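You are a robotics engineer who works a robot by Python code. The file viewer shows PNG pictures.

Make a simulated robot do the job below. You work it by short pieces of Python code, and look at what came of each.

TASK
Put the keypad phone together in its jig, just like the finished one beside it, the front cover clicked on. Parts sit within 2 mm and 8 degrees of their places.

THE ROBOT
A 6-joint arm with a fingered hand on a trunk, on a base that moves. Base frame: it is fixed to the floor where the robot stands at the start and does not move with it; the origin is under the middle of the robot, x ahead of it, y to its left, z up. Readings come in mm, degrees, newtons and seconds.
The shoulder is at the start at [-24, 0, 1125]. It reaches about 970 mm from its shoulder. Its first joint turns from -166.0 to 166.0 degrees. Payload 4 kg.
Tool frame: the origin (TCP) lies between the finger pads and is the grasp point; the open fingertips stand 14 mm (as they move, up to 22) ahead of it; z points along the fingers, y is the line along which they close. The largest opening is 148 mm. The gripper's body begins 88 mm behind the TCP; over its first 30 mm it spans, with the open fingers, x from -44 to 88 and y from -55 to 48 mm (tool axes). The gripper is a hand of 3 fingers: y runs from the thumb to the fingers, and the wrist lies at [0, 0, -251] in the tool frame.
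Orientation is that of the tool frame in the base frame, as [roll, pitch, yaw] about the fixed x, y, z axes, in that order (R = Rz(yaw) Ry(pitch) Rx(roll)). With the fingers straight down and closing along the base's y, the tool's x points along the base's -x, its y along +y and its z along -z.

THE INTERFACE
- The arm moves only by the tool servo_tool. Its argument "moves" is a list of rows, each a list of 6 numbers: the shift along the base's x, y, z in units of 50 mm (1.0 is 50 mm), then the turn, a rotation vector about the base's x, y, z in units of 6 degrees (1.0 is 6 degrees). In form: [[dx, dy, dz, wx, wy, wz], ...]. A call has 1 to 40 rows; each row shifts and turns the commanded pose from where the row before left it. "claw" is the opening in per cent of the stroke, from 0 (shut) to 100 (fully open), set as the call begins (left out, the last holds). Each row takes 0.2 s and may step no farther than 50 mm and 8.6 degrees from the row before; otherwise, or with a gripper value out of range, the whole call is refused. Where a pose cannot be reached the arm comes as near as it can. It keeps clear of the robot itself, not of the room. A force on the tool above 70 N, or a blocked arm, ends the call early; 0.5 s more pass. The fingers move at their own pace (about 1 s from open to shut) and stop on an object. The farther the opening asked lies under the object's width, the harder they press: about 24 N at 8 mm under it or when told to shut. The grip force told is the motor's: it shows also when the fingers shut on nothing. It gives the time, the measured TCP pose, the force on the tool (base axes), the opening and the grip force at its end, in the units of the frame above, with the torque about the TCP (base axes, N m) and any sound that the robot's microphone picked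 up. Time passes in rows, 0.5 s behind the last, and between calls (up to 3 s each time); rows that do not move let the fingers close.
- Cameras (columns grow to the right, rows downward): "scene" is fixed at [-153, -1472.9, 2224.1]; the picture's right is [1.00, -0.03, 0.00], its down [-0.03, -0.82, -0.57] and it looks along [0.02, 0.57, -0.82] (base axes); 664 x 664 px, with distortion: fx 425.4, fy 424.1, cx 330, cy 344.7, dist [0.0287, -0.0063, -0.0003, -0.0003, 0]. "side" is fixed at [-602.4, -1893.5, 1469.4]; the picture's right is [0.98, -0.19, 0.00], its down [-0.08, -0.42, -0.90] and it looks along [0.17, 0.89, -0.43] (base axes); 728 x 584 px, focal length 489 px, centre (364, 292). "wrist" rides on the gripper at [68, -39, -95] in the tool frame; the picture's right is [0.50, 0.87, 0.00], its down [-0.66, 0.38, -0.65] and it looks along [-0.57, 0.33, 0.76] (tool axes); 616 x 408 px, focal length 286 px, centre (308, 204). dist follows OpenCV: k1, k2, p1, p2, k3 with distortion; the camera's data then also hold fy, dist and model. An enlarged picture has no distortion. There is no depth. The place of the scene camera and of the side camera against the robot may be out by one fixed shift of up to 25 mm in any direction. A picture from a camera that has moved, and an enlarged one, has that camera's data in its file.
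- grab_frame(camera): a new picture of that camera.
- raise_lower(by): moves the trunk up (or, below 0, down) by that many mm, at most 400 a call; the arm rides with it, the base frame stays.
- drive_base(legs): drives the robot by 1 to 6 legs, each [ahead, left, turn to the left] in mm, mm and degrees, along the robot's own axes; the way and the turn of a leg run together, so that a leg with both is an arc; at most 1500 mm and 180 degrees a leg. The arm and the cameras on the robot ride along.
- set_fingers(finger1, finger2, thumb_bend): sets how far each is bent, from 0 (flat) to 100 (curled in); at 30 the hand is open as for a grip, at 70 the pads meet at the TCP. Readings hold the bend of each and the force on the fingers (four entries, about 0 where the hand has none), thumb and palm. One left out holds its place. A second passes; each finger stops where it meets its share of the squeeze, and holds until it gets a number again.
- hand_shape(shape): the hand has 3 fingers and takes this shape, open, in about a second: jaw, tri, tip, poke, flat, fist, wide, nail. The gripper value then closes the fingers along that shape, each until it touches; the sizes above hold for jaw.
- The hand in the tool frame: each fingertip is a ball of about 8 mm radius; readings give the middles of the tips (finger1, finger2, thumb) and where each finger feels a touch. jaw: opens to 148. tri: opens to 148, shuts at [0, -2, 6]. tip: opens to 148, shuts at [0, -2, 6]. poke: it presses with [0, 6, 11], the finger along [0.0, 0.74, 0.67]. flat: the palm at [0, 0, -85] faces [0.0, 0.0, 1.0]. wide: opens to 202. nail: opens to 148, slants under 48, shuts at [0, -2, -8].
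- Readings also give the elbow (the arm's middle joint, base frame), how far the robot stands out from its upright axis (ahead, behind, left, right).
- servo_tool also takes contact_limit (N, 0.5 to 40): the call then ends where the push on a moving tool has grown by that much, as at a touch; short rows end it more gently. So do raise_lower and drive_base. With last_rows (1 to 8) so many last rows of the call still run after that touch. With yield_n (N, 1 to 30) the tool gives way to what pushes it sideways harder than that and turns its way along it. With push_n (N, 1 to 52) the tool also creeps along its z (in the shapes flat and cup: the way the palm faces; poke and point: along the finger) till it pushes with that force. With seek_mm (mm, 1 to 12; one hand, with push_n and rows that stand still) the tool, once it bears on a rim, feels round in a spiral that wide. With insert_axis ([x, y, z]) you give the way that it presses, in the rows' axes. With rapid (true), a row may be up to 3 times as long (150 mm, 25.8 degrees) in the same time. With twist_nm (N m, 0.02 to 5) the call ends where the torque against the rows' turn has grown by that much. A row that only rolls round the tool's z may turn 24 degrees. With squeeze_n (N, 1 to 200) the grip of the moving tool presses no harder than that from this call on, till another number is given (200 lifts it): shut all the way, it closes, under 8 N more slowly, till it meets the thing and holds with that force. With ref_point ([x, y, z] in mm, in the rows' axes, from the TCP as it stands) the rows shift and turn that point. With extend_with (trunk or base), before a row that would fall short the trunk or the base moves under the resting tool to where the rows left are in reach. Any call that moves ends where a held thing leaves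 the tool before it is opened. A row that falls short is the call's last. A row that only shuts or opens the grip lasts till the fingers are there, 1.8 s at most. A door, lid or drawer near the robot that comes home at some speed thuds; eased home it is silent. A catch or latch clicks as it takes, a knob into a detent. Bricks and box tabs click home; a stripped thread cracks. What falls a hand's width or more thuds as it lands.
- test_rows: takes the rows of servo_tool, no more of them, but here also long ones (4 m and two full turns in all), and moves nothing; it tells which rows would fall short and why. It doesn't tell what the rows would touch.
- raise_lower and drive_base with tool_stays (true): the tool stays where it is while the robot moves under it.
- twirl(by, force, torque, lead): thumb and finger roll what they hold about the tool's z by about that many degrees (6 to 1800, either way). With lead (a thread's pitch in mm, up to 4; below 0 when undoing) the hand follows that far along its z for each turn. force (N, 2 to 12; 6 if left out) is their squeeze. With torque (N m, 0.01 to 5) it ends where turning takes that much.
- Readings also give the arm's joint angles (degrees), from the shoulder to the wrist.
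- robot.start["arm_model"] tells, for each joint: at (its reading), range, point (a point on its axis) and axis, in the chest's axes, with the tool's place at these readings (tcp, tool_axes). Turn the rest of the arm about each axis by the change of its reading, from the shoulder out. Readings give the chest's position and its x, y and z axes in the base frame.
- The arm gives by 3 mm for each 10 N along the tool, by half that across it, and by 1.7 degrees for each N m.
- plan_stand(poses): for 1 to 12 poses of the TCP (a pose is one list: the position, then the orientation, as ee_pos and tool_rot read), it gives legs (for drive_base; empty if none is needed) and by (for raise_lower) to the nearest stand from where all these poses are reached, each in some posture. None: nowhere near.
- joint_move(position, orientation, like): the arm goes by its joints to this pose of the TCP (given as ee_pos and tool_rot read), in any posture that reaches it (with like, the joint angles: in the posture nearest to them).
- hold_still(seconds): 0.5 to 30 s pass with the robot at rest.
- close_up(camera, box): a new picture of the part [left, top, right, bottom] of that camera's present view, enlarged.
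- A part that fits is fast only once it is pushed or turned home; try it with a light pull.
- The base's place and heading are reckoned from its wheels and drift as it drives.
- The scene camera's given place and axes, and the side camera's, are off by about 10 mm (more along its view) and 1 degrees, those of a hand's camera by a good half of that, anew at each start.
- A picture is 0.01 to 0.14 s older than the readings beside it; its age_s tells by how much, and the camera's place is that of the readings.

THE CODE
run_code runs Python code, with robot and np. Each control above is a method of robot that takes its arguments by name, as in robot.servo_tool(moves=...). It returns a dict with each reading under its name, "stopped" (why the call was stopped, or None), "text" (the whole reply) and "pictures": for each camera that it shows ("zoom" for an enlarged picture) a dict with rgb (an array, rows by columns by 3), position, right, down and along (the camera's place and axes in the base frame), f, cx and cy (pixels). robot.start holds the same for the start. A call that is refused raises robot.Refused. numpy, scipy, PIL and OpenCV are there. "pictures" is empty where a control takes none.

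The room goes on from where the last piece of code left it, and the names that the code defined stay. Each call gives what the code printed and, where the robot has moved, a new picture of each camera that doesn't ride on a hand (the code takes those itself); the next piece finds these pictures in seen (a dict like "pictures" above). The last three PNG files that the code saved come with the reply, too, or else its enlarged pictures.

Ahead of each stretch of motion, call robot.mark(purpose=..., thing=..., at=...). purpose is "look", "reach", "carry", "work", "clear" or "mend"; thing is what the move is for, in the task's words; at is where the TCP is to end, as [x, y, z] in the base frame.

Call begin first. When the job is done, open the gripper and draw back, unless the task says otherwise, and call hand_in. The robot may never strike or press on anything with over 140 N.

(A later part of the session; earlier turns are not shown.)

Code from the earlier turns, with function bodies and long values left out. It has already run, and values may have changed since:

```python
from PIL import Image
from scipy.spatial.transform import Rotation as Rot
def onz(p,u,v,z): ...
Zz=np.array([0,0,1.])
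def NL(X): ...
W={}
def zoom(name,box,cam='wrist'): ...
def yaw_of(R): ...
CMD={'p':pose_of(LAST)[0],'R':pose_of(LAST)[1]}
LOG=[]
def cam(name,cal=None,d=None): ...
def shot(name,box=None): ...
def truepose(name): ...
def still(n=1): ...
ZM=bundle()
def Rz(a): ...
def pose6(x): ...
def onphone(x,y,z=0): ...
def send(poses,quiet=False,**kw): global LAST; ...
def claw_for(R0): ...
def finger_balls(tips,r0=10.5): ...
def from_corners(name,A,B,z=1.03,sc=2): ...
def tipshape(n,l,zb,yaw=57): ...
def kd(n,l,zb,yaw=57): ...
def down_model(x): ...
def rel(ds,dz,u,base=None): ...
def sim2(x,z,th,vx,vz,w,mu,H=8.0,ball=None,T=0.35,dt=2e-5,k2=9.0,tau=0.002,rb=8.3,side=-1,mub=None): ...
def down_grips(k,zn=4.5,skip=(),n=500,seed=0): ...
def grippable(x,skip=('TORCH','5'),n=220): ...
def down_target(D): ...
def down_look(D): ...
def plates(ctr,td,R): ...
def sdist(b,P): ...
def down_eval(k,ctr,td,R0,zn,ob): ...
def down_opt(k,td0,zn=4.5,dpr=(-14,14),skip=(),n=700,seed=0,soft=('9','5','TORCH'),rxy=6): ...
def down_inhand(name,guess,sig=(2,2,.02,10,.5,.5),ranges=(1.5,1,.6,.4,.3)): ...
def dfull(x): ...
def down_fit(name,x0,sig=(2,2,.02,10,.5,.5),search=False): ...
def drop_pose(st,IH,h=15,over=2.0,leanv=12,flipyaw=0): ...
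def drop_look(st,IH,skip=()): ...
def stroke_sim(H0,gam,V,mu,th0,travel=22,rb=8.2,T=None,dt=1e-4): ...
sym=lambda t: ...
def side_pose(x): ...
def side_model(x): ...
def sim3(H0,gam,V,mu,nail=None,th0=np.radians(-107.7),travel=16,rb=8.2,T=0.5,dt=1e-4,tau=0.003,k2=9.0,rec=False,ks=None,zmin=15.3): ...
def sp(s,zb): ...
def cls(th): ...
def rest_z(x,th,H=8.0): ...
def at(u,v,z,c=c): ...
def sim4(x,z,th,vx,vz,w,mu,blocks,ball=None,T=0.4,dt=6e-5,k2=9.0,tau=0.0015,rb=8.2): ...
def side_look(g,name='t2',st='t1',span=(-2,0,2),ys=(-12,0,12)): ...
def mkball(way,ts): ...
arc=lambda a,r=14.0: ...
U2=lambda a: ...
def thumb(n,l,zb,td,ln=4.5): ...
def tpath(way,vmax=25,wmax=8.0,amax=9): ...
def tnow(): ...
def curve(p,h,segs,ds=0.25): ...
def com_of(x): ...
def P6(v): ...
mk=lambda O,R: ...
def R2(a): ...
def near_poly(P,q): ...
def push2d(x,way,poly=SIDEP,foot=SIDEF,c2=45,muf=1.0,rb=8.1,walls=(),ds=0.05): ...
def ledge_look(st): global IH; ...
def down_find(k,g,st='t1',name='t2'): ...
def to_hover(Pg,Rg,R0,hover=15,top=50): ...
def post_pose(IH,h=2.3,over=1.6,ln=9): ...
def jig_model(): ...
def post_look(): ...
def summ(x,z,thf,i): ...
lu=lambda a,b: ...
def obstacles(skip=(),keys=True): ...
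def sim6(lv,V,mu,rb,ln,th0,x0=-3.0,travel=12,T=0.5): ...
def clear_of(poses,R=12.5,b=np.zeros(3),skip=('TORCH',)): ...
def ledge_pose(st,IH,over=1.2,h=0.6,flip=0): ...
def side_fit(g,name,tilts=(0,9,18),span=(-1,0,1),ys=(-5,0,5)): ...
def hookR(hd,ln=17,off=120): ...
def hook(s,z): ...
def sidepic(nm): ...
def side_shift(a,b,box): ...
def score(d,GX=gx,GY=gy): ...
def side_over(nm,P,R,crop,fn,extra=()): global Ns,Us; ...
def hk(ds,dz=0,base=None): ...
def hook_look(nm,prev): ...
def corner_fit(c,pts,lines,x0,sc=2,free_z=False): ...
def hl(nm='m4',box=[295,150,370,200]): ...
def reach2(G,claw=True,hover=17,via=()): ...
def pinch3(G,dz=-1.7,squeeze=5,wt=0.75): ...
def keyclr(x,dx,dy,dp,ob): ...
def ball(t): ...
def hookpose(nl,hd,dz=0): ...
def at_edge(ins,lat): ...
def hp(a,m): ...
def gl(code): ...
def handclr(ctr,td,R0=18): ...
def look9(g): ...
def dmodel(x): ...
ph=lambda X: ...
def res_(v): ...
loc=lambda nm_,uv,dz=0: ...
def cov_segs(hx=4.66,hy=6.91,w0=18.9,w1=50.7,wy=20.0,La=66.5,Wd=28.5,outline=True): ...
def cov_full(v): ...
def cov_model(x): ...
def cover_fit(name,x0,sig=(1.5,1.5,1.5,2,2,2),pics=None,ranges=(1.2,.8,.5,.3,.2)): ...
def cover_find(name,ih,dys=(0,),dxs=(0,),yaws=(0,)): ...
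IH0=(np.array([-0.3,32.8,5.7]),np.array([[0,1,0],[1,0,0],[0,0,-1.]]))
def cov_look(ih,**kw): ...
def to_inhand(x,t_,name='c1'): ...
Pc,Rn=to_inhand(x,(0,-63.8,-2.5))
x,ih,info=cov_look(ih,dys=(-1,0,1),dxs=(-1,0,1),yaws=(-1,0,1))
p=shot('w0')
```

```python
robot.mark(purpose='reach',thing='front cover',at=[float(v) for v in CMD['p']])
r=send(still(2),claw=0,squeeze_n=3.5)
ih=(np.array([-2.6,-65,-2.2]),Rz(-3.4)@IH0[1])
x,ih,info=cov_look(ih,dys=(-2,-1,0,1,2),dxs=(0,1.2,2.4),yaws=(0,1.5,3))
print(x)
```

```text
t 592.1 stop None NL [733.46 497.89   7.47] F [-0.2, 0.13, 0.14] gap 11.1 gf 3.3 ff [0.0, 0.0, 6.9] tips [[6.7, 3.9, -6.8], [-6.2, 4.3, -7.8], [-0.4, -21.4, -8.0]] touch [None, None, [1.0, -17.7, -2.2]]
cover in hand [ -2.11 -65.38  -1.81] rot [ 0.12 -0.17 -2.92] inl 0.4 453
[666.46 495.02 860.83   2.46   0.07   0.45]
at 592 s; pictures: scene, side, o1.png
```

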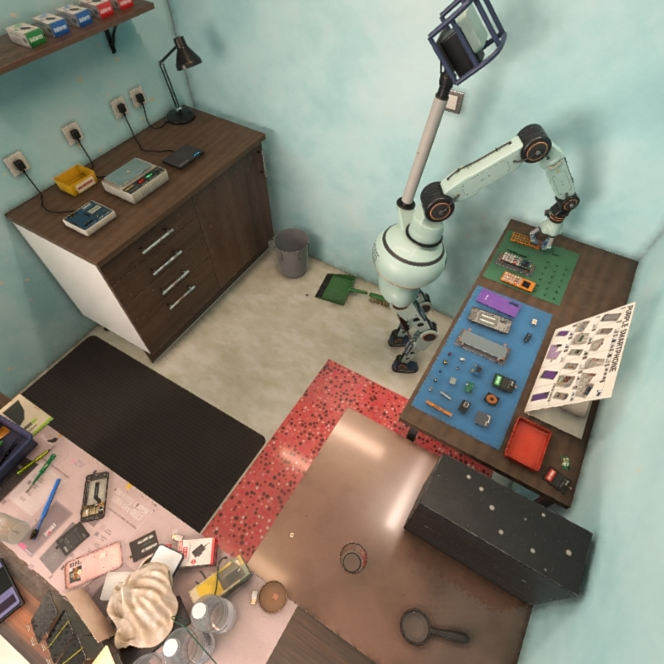

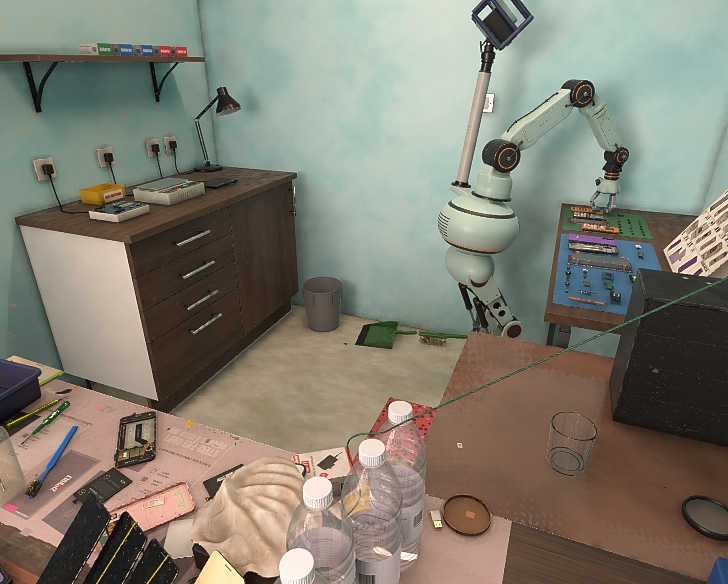

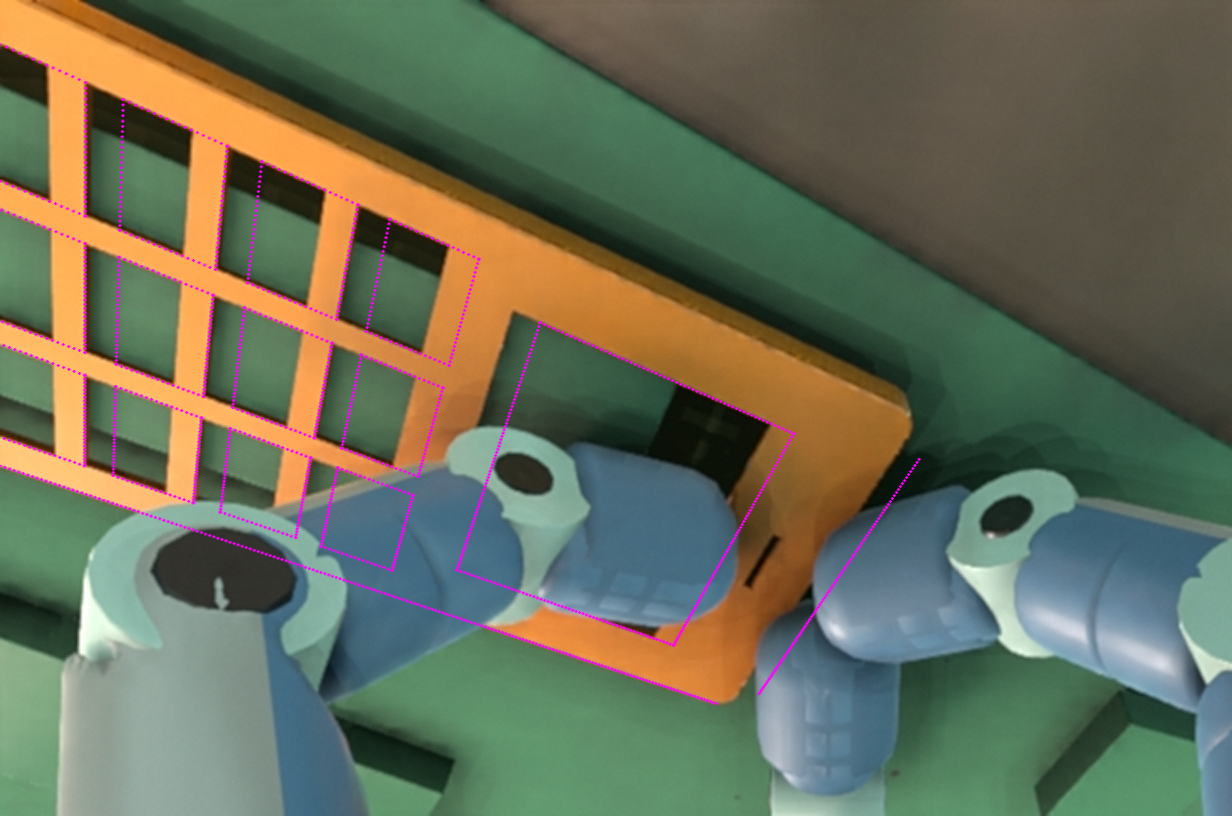

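```python
r=send(still(2),claw=0,squeeze_n=7)
ih=(np.array([-2.1,-67,-1.9]),Rz(-3)@IH0[1])
x,ih,info=cov_look(ih,dys=(-2,-1,0,1,2),dxs=(0,1.2,2.4),yaws=(0,1.5,3))
print(x)
```

```text
t 592.6 stop None NL [733.54 497.95   7.37] F [-0.4, 0.08, 0.51] gap 11.4 gf 4.7 ff [5.6, 0.0, 8.1] tips [[6.0, 4.1, -7.8], [-6.2, 4.3, -7.8], [-0.4, -21.4, -8.0]] touch [[2.0, 0.2, -3.5], None, [0.5, -18.1, -1.2]]
cover in hand [ -2.03 -68.55  -1.89] rot [ 0.04 -0.11 -2.64] inl 0.59 681
[663.3  495.11 860.95   2.19   0.14   0.37]
at 593 s; pictures: scene, side, o1.png
```

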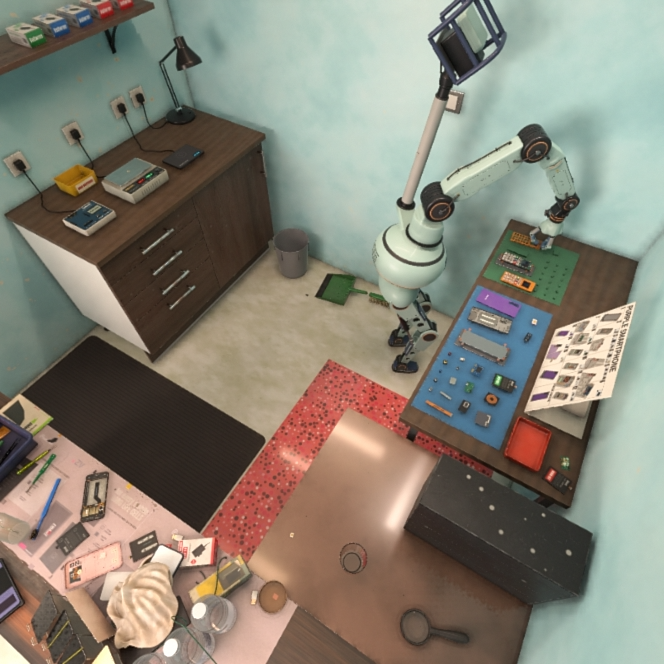

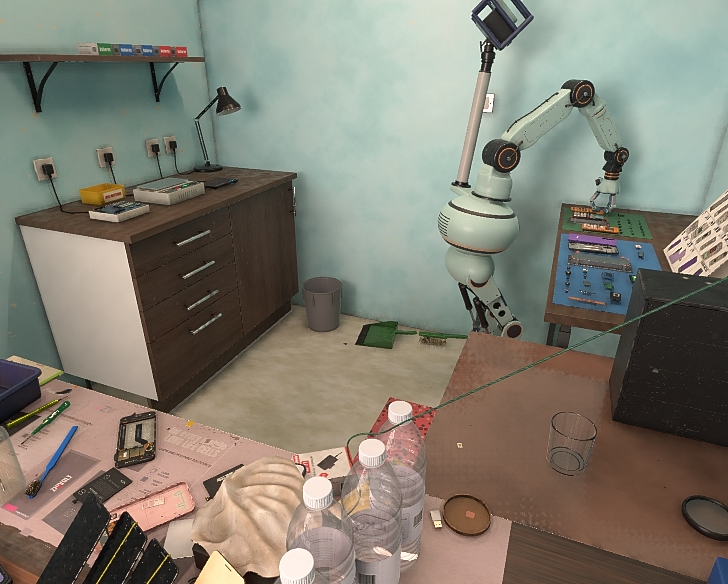

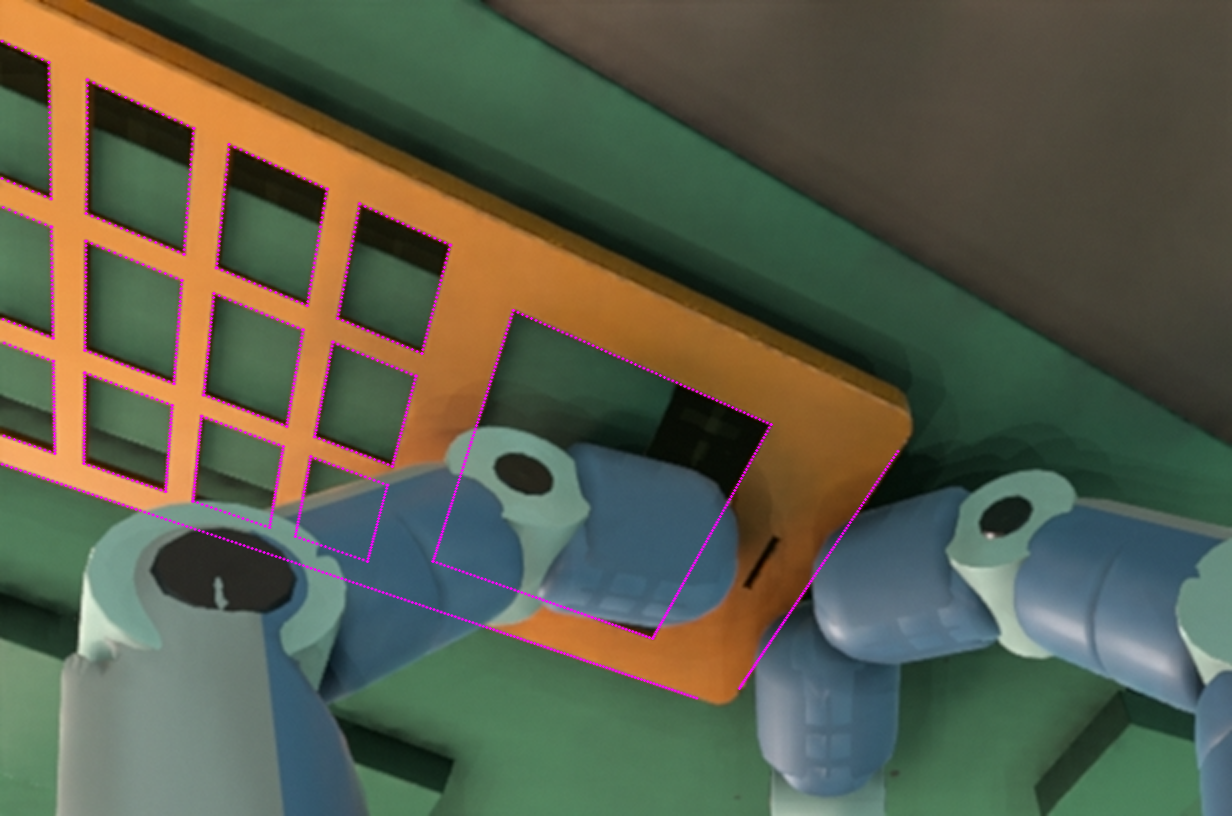

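```python
robot.mark(purpose='carry',thing='front cover',at=[float(v) for v in onphone(68,0,6)[0]])
r=send([(CMD['p']+Zz*z,CMD['R']) for z in (2,5,9,13,15)])
x,ih,info=cov_look(ih,dys=(-1,0,1),dxs=(-1,0,1),yaws=(-1,0,1))
print(x)
p=zoom('s1',[560,190,625,232],'side');Image.fromarray(p['rgb']).save('o2.png')
```

```text
t 593.8 stop stopped in row 4: the held thing left the tool; the commanded pose is now the measured one NL [731.15 497.95  14.87] F [0.3, 0.4, 0.6] gap 0.8 gf 0.1 ff [0.0, 0.0, 0.0] tips [[6.0, 1.9, -6.7], [-6.8, 1.4, -7.6], [0.1, -11.7, -7.6]] touch None
cover in hand [ -5.54 -69.62   5.25] rot [-0.47 -0.27 -2.71] inl 0.38 476
[660.5  492.14 859.94   2.28  -0.04  -0.37]
at 594 s; pictures: scene, side, o1.png, o2.png
```

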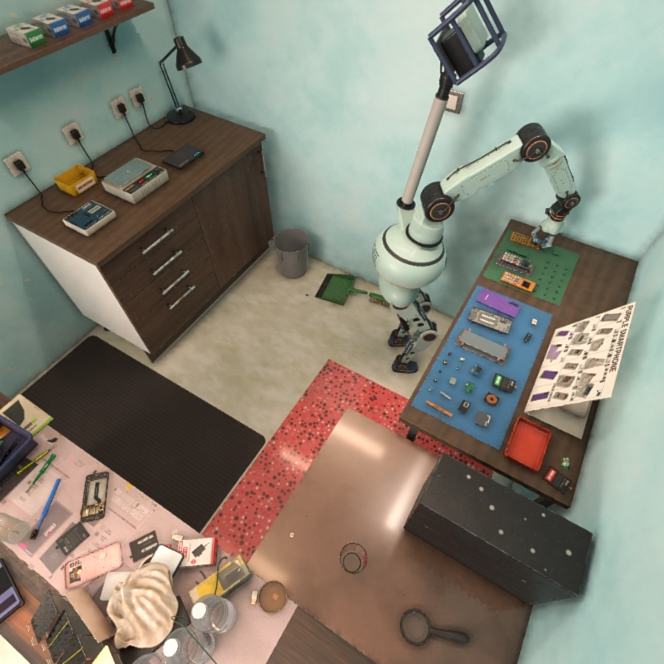

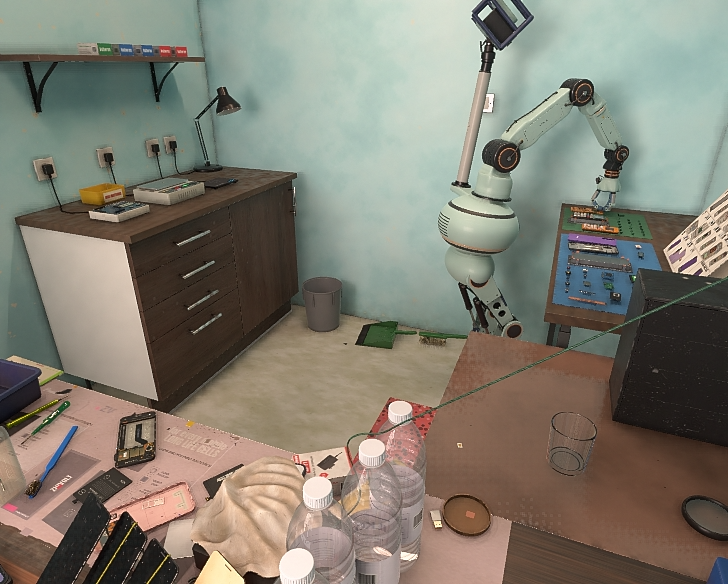

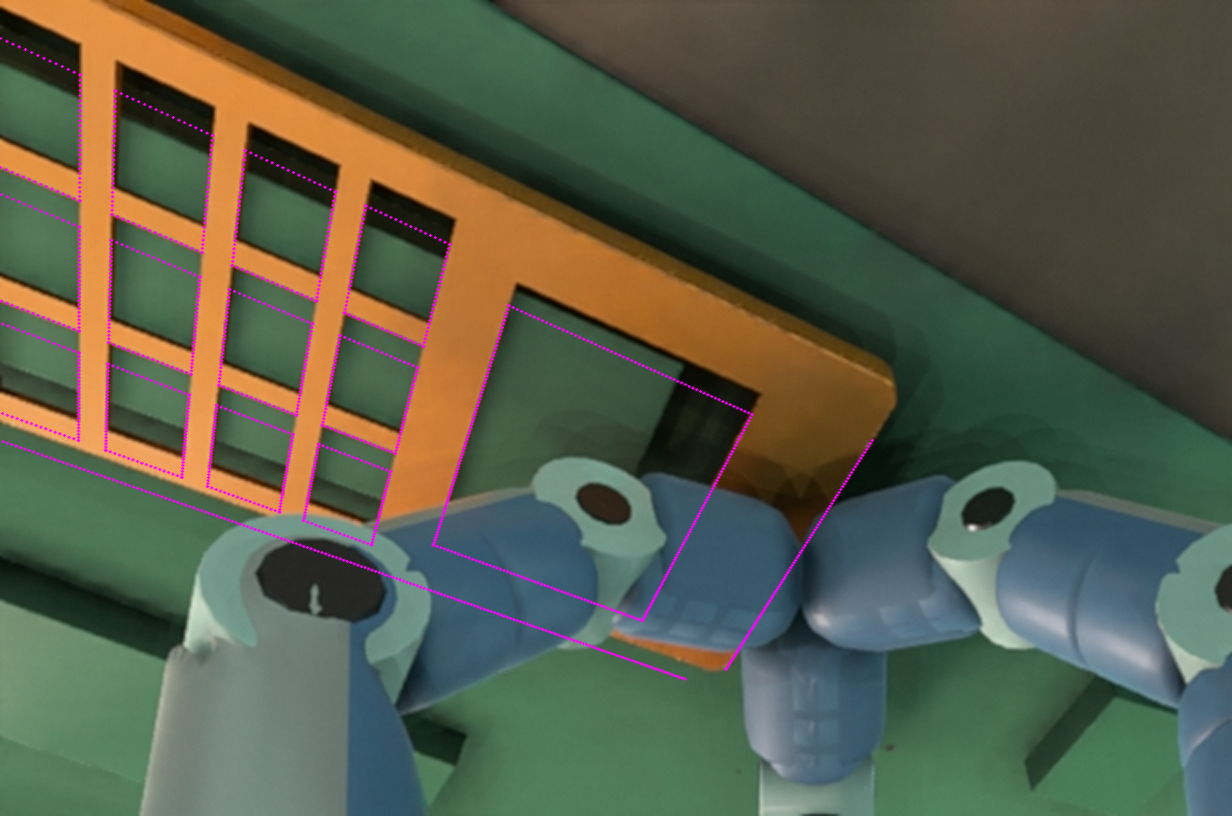

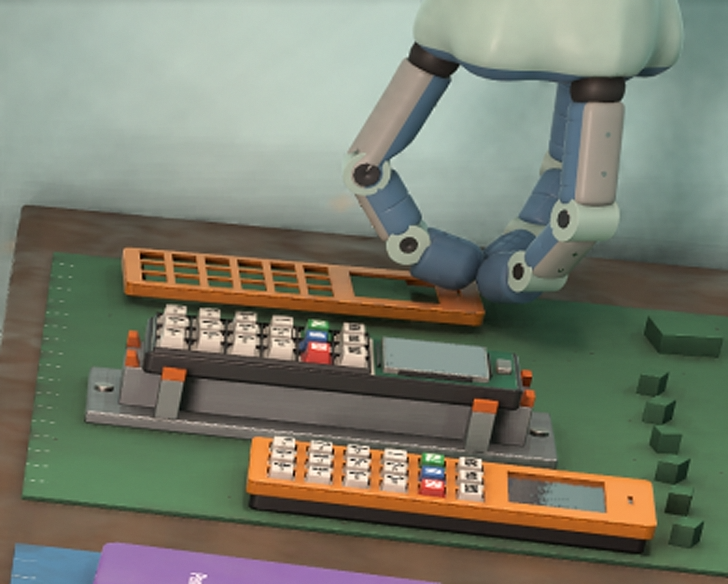

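```python
ih=(np.array([-2.3,-69.6,5.3]),Rz(-2.7)@IH0[1])
x,ih,info=cov_look(ih,dys=(-1,0,1),dxs=(-1,0,1),yaws=(-.5,.5))
print(x,'top',x[2]-ZM)
P,R=truepose('c1');print(NL(P)-[0,0,ZM],NL(CMD['p'])-[0,0,ZM],yaw_of(CMD['R']),yaw_of(R))
im=W['c1']['rgb'];print(im.shape)
Image.fromarray(im).resize((im.shape[1]*2,im.shape[0]*2),Image.LANCZOS).save('o2.png')
```

```text
cover in hand [ -2.51 -69.83   5.53] rot [-0.17 -0.07 -2.63] inl 0.61 777
[660.31 495.17 859.68   2.2    0.17  -0.06] top 8.349158735410583
[730.17 497.13  13.74] [731.15 497.95  14.87] 56.5 56.56703065351192
(408, 616, 3)
at 594 s; pictures: o1.png, o2.png
```

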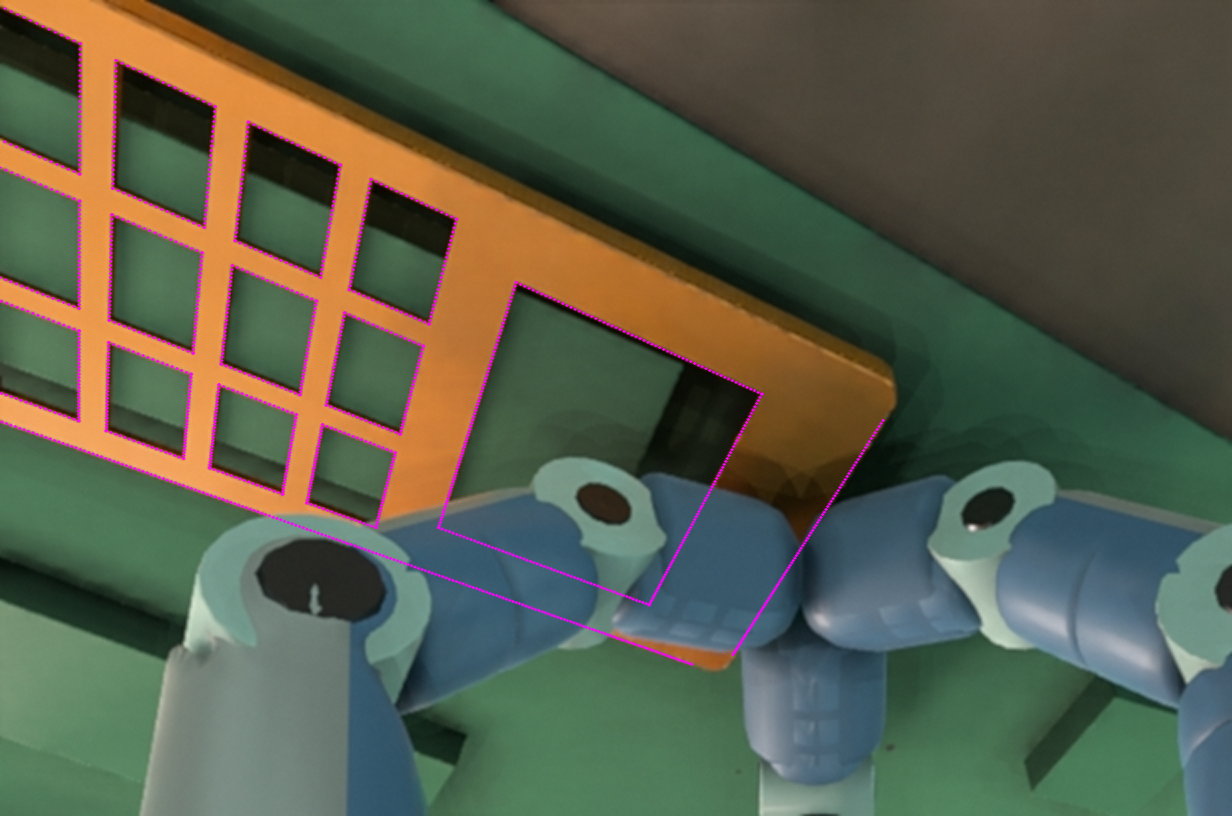

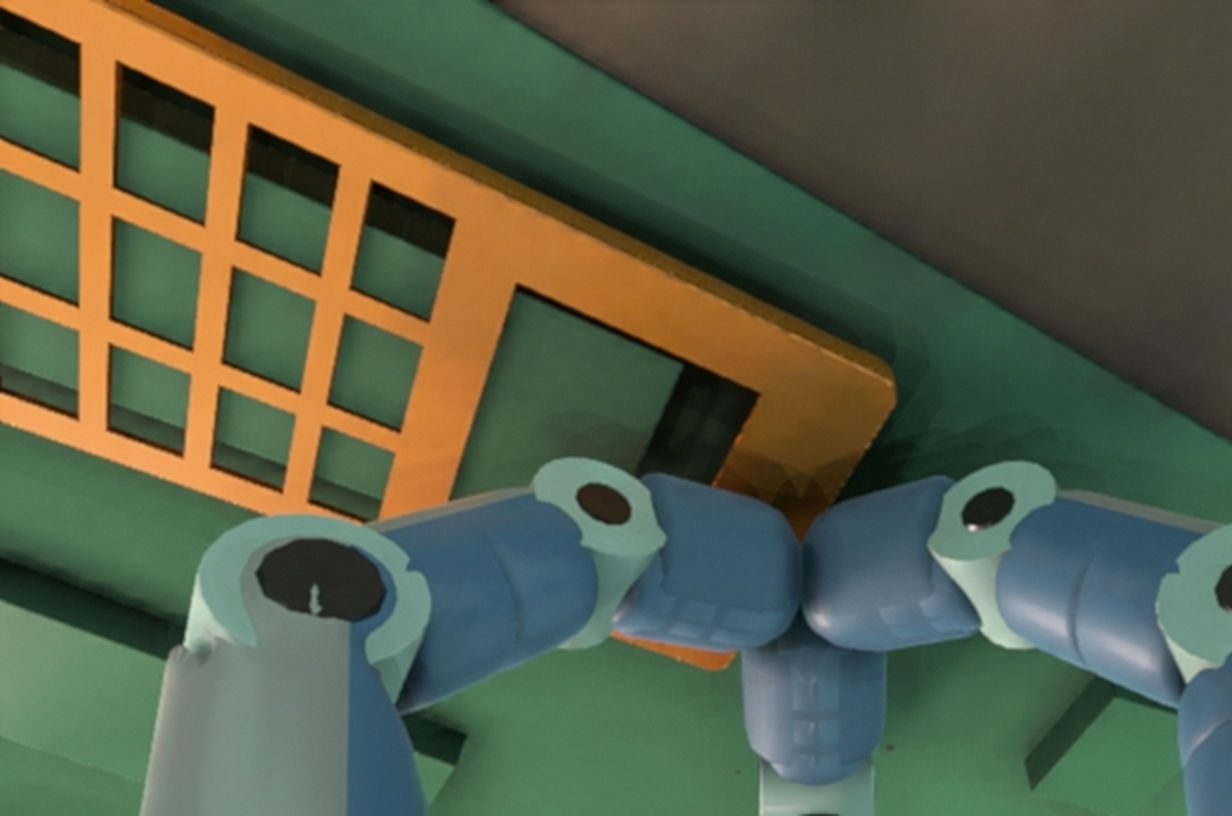

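```python
O,Ro=pose6(x);c=cam('c1')
for u,v in [(683,363),(660,417),(638,468)]:
    q=onz(c,u/2,v/2,O[2]-1.0);print((Ro.T@(q-O)).round(1))
print(Rn, IH0)
```

```text
[40.1 18.7 -1.1]
[40.3 10.3 -1.1]
[40.5  1.6 -1. ]
[[ 0.49  0.87  0.  ]
 [ 0.87 -0.49 -0.  ]
 [ 0.    0.   -1.  ]] (array([-0.3, 32.8,  5.7]), array([[ 0.,  1.,  0.],
       [ 1.,  0.,  0.],
       [ 0.,  0., -1.]]))
at 594 s; pictures: none, as the robot has not moved
```

```python
Pa,Ra=to_inhand(x,(0,-65.2,0))
Rt=Ra@Rot.from_euler('x',2,degrees=True).as_matrix()
ex=Ra[:,1].copy();ex[2]=0
print(NL(Pa)-[0,0,ZM],yaw_of(Ra))
robot.mark(purpose='mend',thing='front cover',at=[float(v) for v in Pa+5.3*ex-3*Zz])
P0,R0=CMD['p'].copy(),CMD['R'].copy()
def rmix(Ra_,Rb_,s): return Rot.from_rotvec(Rot.from_matrix(Rb_@Ra_.T).as_rotvec()*s).as_matrix()@Ra_
Ph=Pa.copy();Ph[2]=P0[2]
poses=[(P0+(Ph-P0)*s,rmix(R0,Rt,s)) for s in (.25,.6,.9)]+[(Pa+Zz*z+ex*d,Rt) for d,z in ((0,4.5),(0,3),(0,1),(0,-.7),(1.5,-1.4),(3.5,-1.8),(5,-2.4),(5.3,-3.0))]
r=send(poses,claw=claw_for(22))
ih=(np.array([0,-66.8,-.7]),Rot.from_euler('x',-2,degrees=True).as_matrix()@IH0[1])
x,ih,info=cov_look(ih,dys=(-1.5,0,1.5),dxs=(-1,0,1),yaws=(-1,0,1))
print(x,'end-face top in hand',(ih[0]+ih[1]@[66.3,0,0]).round(2),'window edge',(ih[0]+ih[1]@[50.5,0,0]).round(2))
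```

```text
[726.45 498.49   9.48] 59.13130977593956
t 596.3 stop None NL [732.95 499.59   5.07] F [0.2, -0.5, -0.1] gap 25.9 gf 0.0 ff [0.0, 0.0, 0.1] tips [[19.5, 11.4, -8.4], [-20.0, 11.2, -7.9], [-0.1, -22.5, -8.1]] touch None
cover in hand [ -0.06 -67.22  -1.96] rot [0.54 0.14 0.26] inl 0.61 727
[663.7  495.21 860.87   1.94   0.26   2.45] end-face top in hand [-0.36 -0.92 -1.33] window edge [ -0.29 -16.72  -1.48]
at 596 s; pictures: scene, side, o1.png
```

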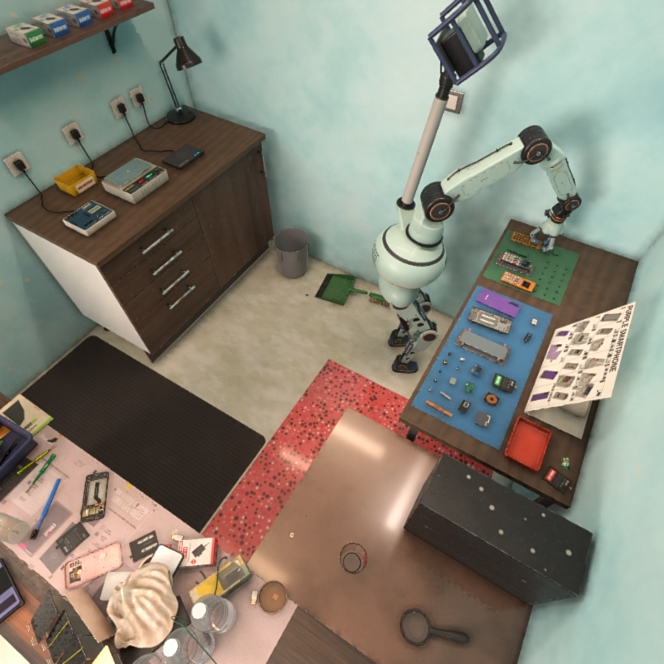

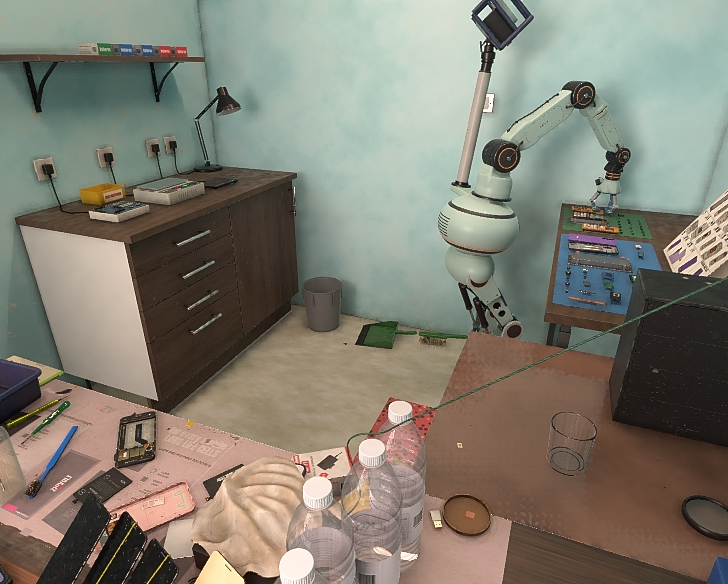

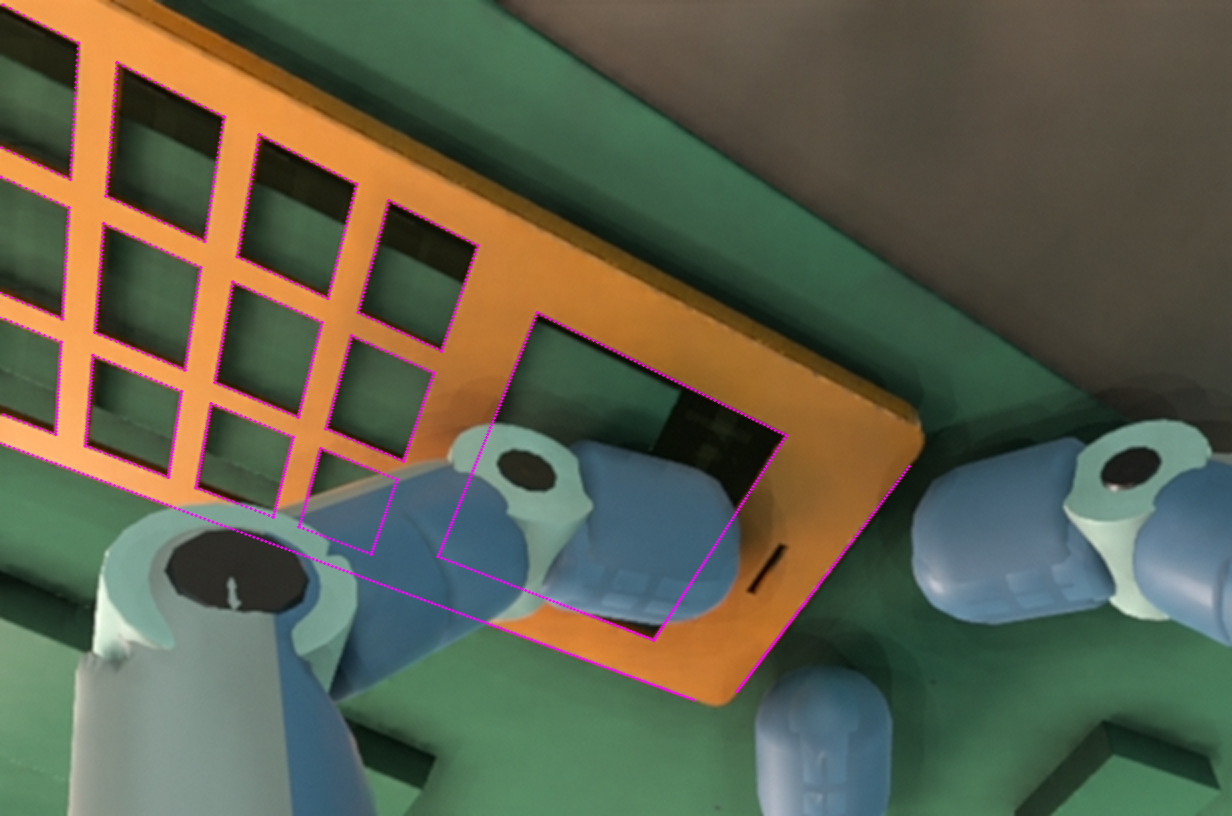

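```python
P0=CMD['p'].copy()
r=send([(P0-ex*1.4,Rt),(P0-ex*2.6,Rt),(P0-ex*2.8-Zz*0.6,Rt)])
ih=(np.array([0,-64.8,-.5]),Rot.from_euler('x',-2,degrees=True).as_matrix()@IH0[1])
x,ih,info=cov_look(ih,dys=(-1.5,0,1.5),dxs=(-1,0,1),yaws=(-1,0,1))
print(x,'end-face top in hand',(ih[0]+ih[1]@[66.3,0,0]).round(2),'window edge',(ih[0]+ih[1]@[50.5,0,0]).round(2))
```

```text
t 596.9 stop None NL [730.42 498.9    6.47] F [0.1, 0.8, -0.5] gap 25.9 gf 0.0 ff [0.1, 0.1, 0.1] tips [[19.5, 11.4, -8.4], [-20.0, 11.2, -7.9], [-0.1, -22.5, -8.1]] touch None
cover in hand [  0.09 -64.9   -1.2 ] rot [-1.91  0.13  0.32] inl 0.65 764
[663.17 495.36 859.27   1.87   0.29  -0.16] end-face top in hand [-0.29  1.36 -3.41] window edge [ -0.2  -14.43  -2.89]
at 597 s; pictures: scene, side, o1.png
```

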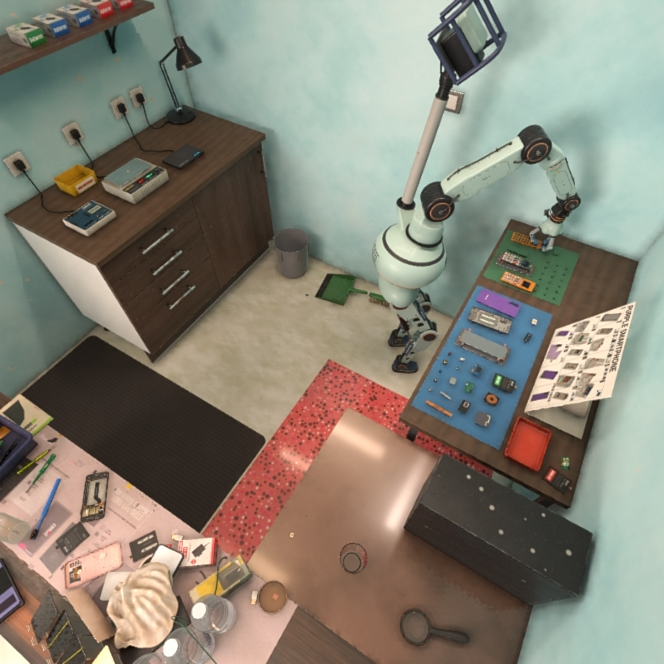

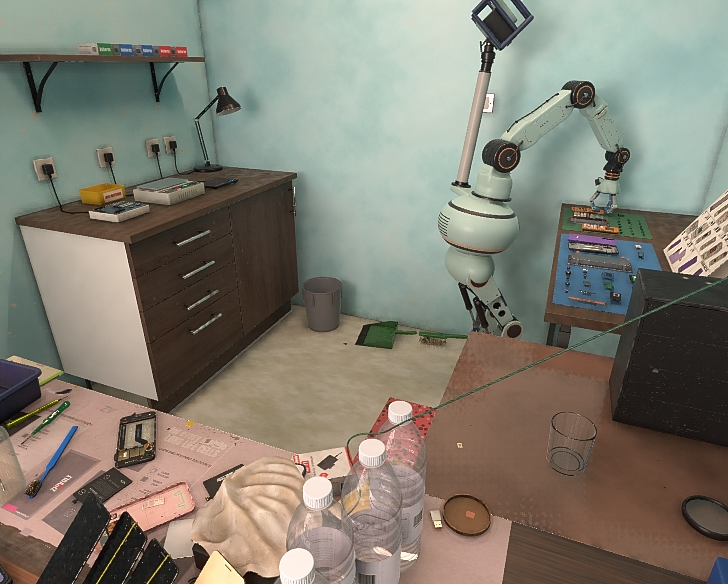

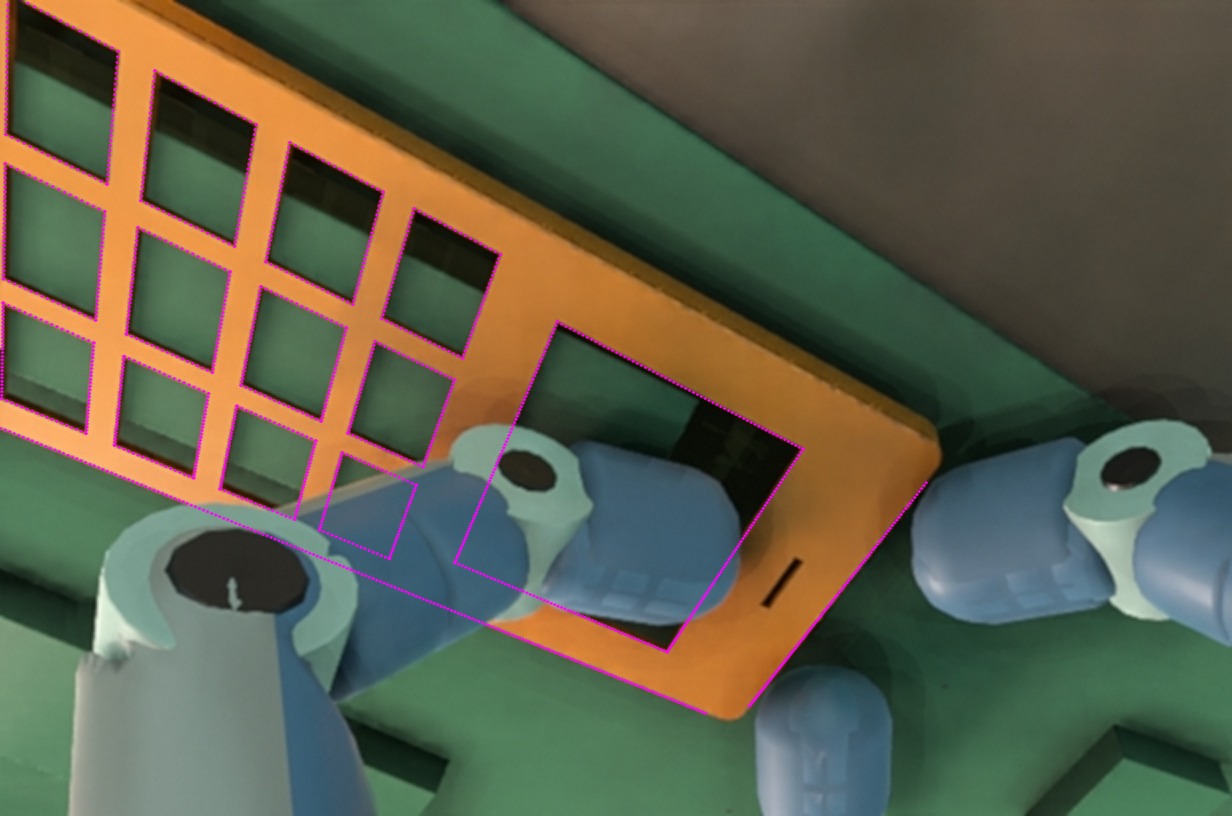

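```python
r=send(still(2),claw=0,squeeze_n=4.5)
def ends(ih): print('end-face top in hand',(ih[0]+ih[1]@[66.3,0,0]).round(2),'window edge',(ih[0]+ih[1]@[50.5,0,0]).round(2))
x,ih,info=cov_look(ih,dys=(-1.5,0,1.5),dxs=(-2,0,2),yaws=(-2,0,2))
print(x);ends(ih)
```

```text
t 598.0 stop None NL [730.47 498.82   6.47] F [0.1, -0.07, -0.19] gap 18.7 gf 4.6 ff [2.2, 2.1, 6.8] tips [[12.9, 9.1, -8.9], [-12.7, 8.9, -8.6], [0.4, -18.0, -8.0]] touch [[11.2, 2.1, -1.7], [-11.2, 3.8, -2.3], [0.7, -13.0, -2.1]]
cover in hand [ -1.02 -63.72  -1.72] rot [ 0.13  0.02 -0.74] inl 0.64 745
[664.41 494.31 859.76   2.92   0.2    1.89]
end-face top in hand [-0.17  2.57 -1.57] window edge [ -0.37 -13.23  -1.6 ]
at 598 s; pictures: scene, side, o1.png
```

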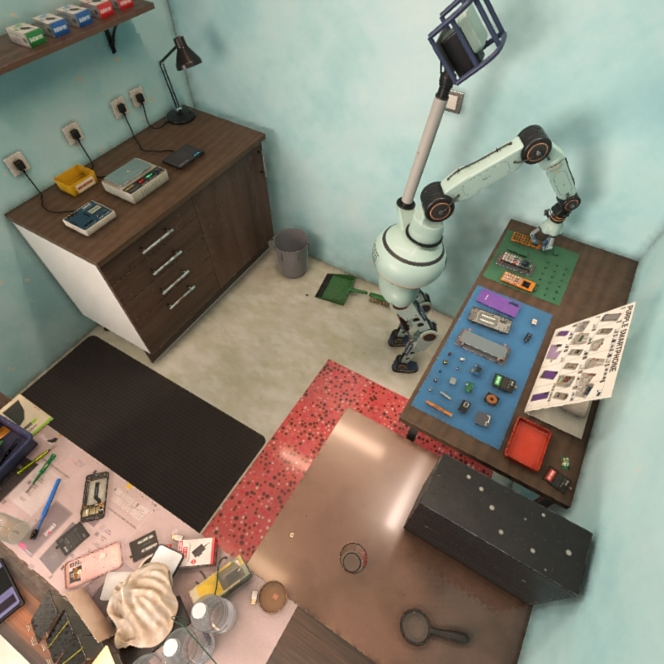

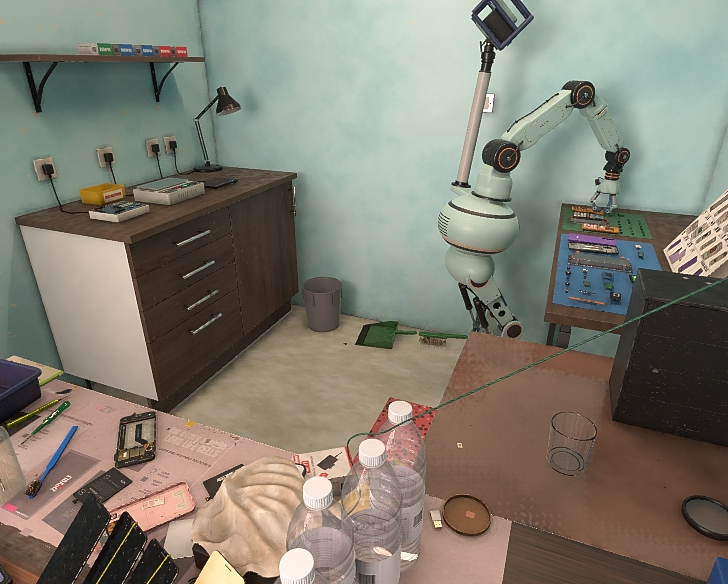

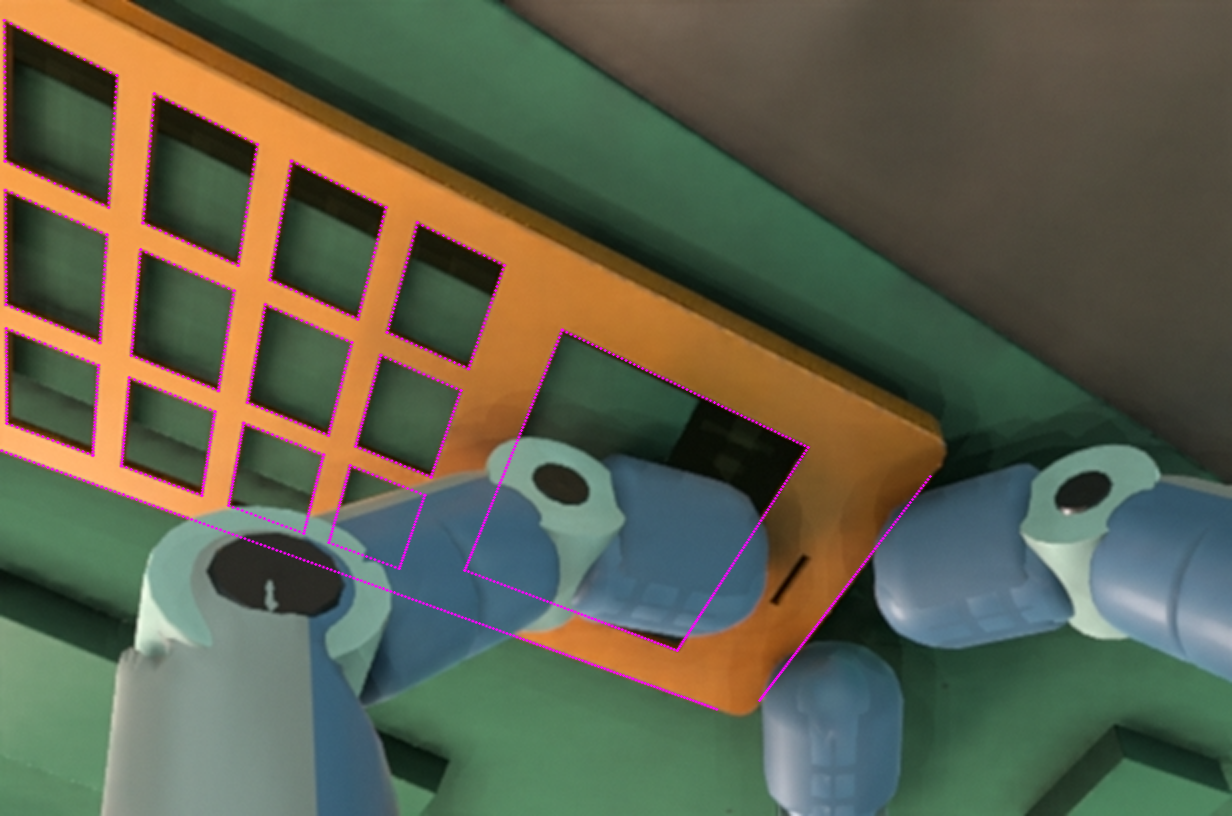

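```python
robot.mark(purpose='carry',thing='front cover',at=[float(v) for v in onphone(64,0,6)[0]])
P0=CMD['p'].copy()
r=send([(P0+Zz*z,rmix(Rt,Ra,s)) for z,s in ((1.5,0),(4,.2),(7,.5),(10,.8),(12,1))])
x,ih,info=cov_look(ih,dys=(-1,0,1),dxs=(-1,0,1),yaws=(-1,0,1))
print(x);ends(ih)
p=zoom('s1',[560,190,625,232],'side');Image.fromarray(p['rgb']).save('o2.png')
```

```text
t 599.4 stop None NL [729.92 498.93  17.97] F [0.5, 0.3, 0.0] gap 16.0 gf 4.4 ff [3.4, 0.0, 7.3] tips [[14.4, 8.5, -8.0], [-9.6, 5.8, -10.4], [0.1, -15.9, -8.2]] touch [[11.5, 1.3, -1.1], None, [1.2, -12.1, -2.0]]
cover in hand [ -1.42 -63.93  -1.16] rot [ 0.56 -0.41 -0.82] inl 0.13 208
[664.13 493.84 869.15   3.07  -0.33   0.48]
end-face top in hand [-0.47  2.36 -0.51] window edge [ -0.69 -13.44  -0.66]
at 599 s; pictures: scene, side, o1.png, o2.png
```

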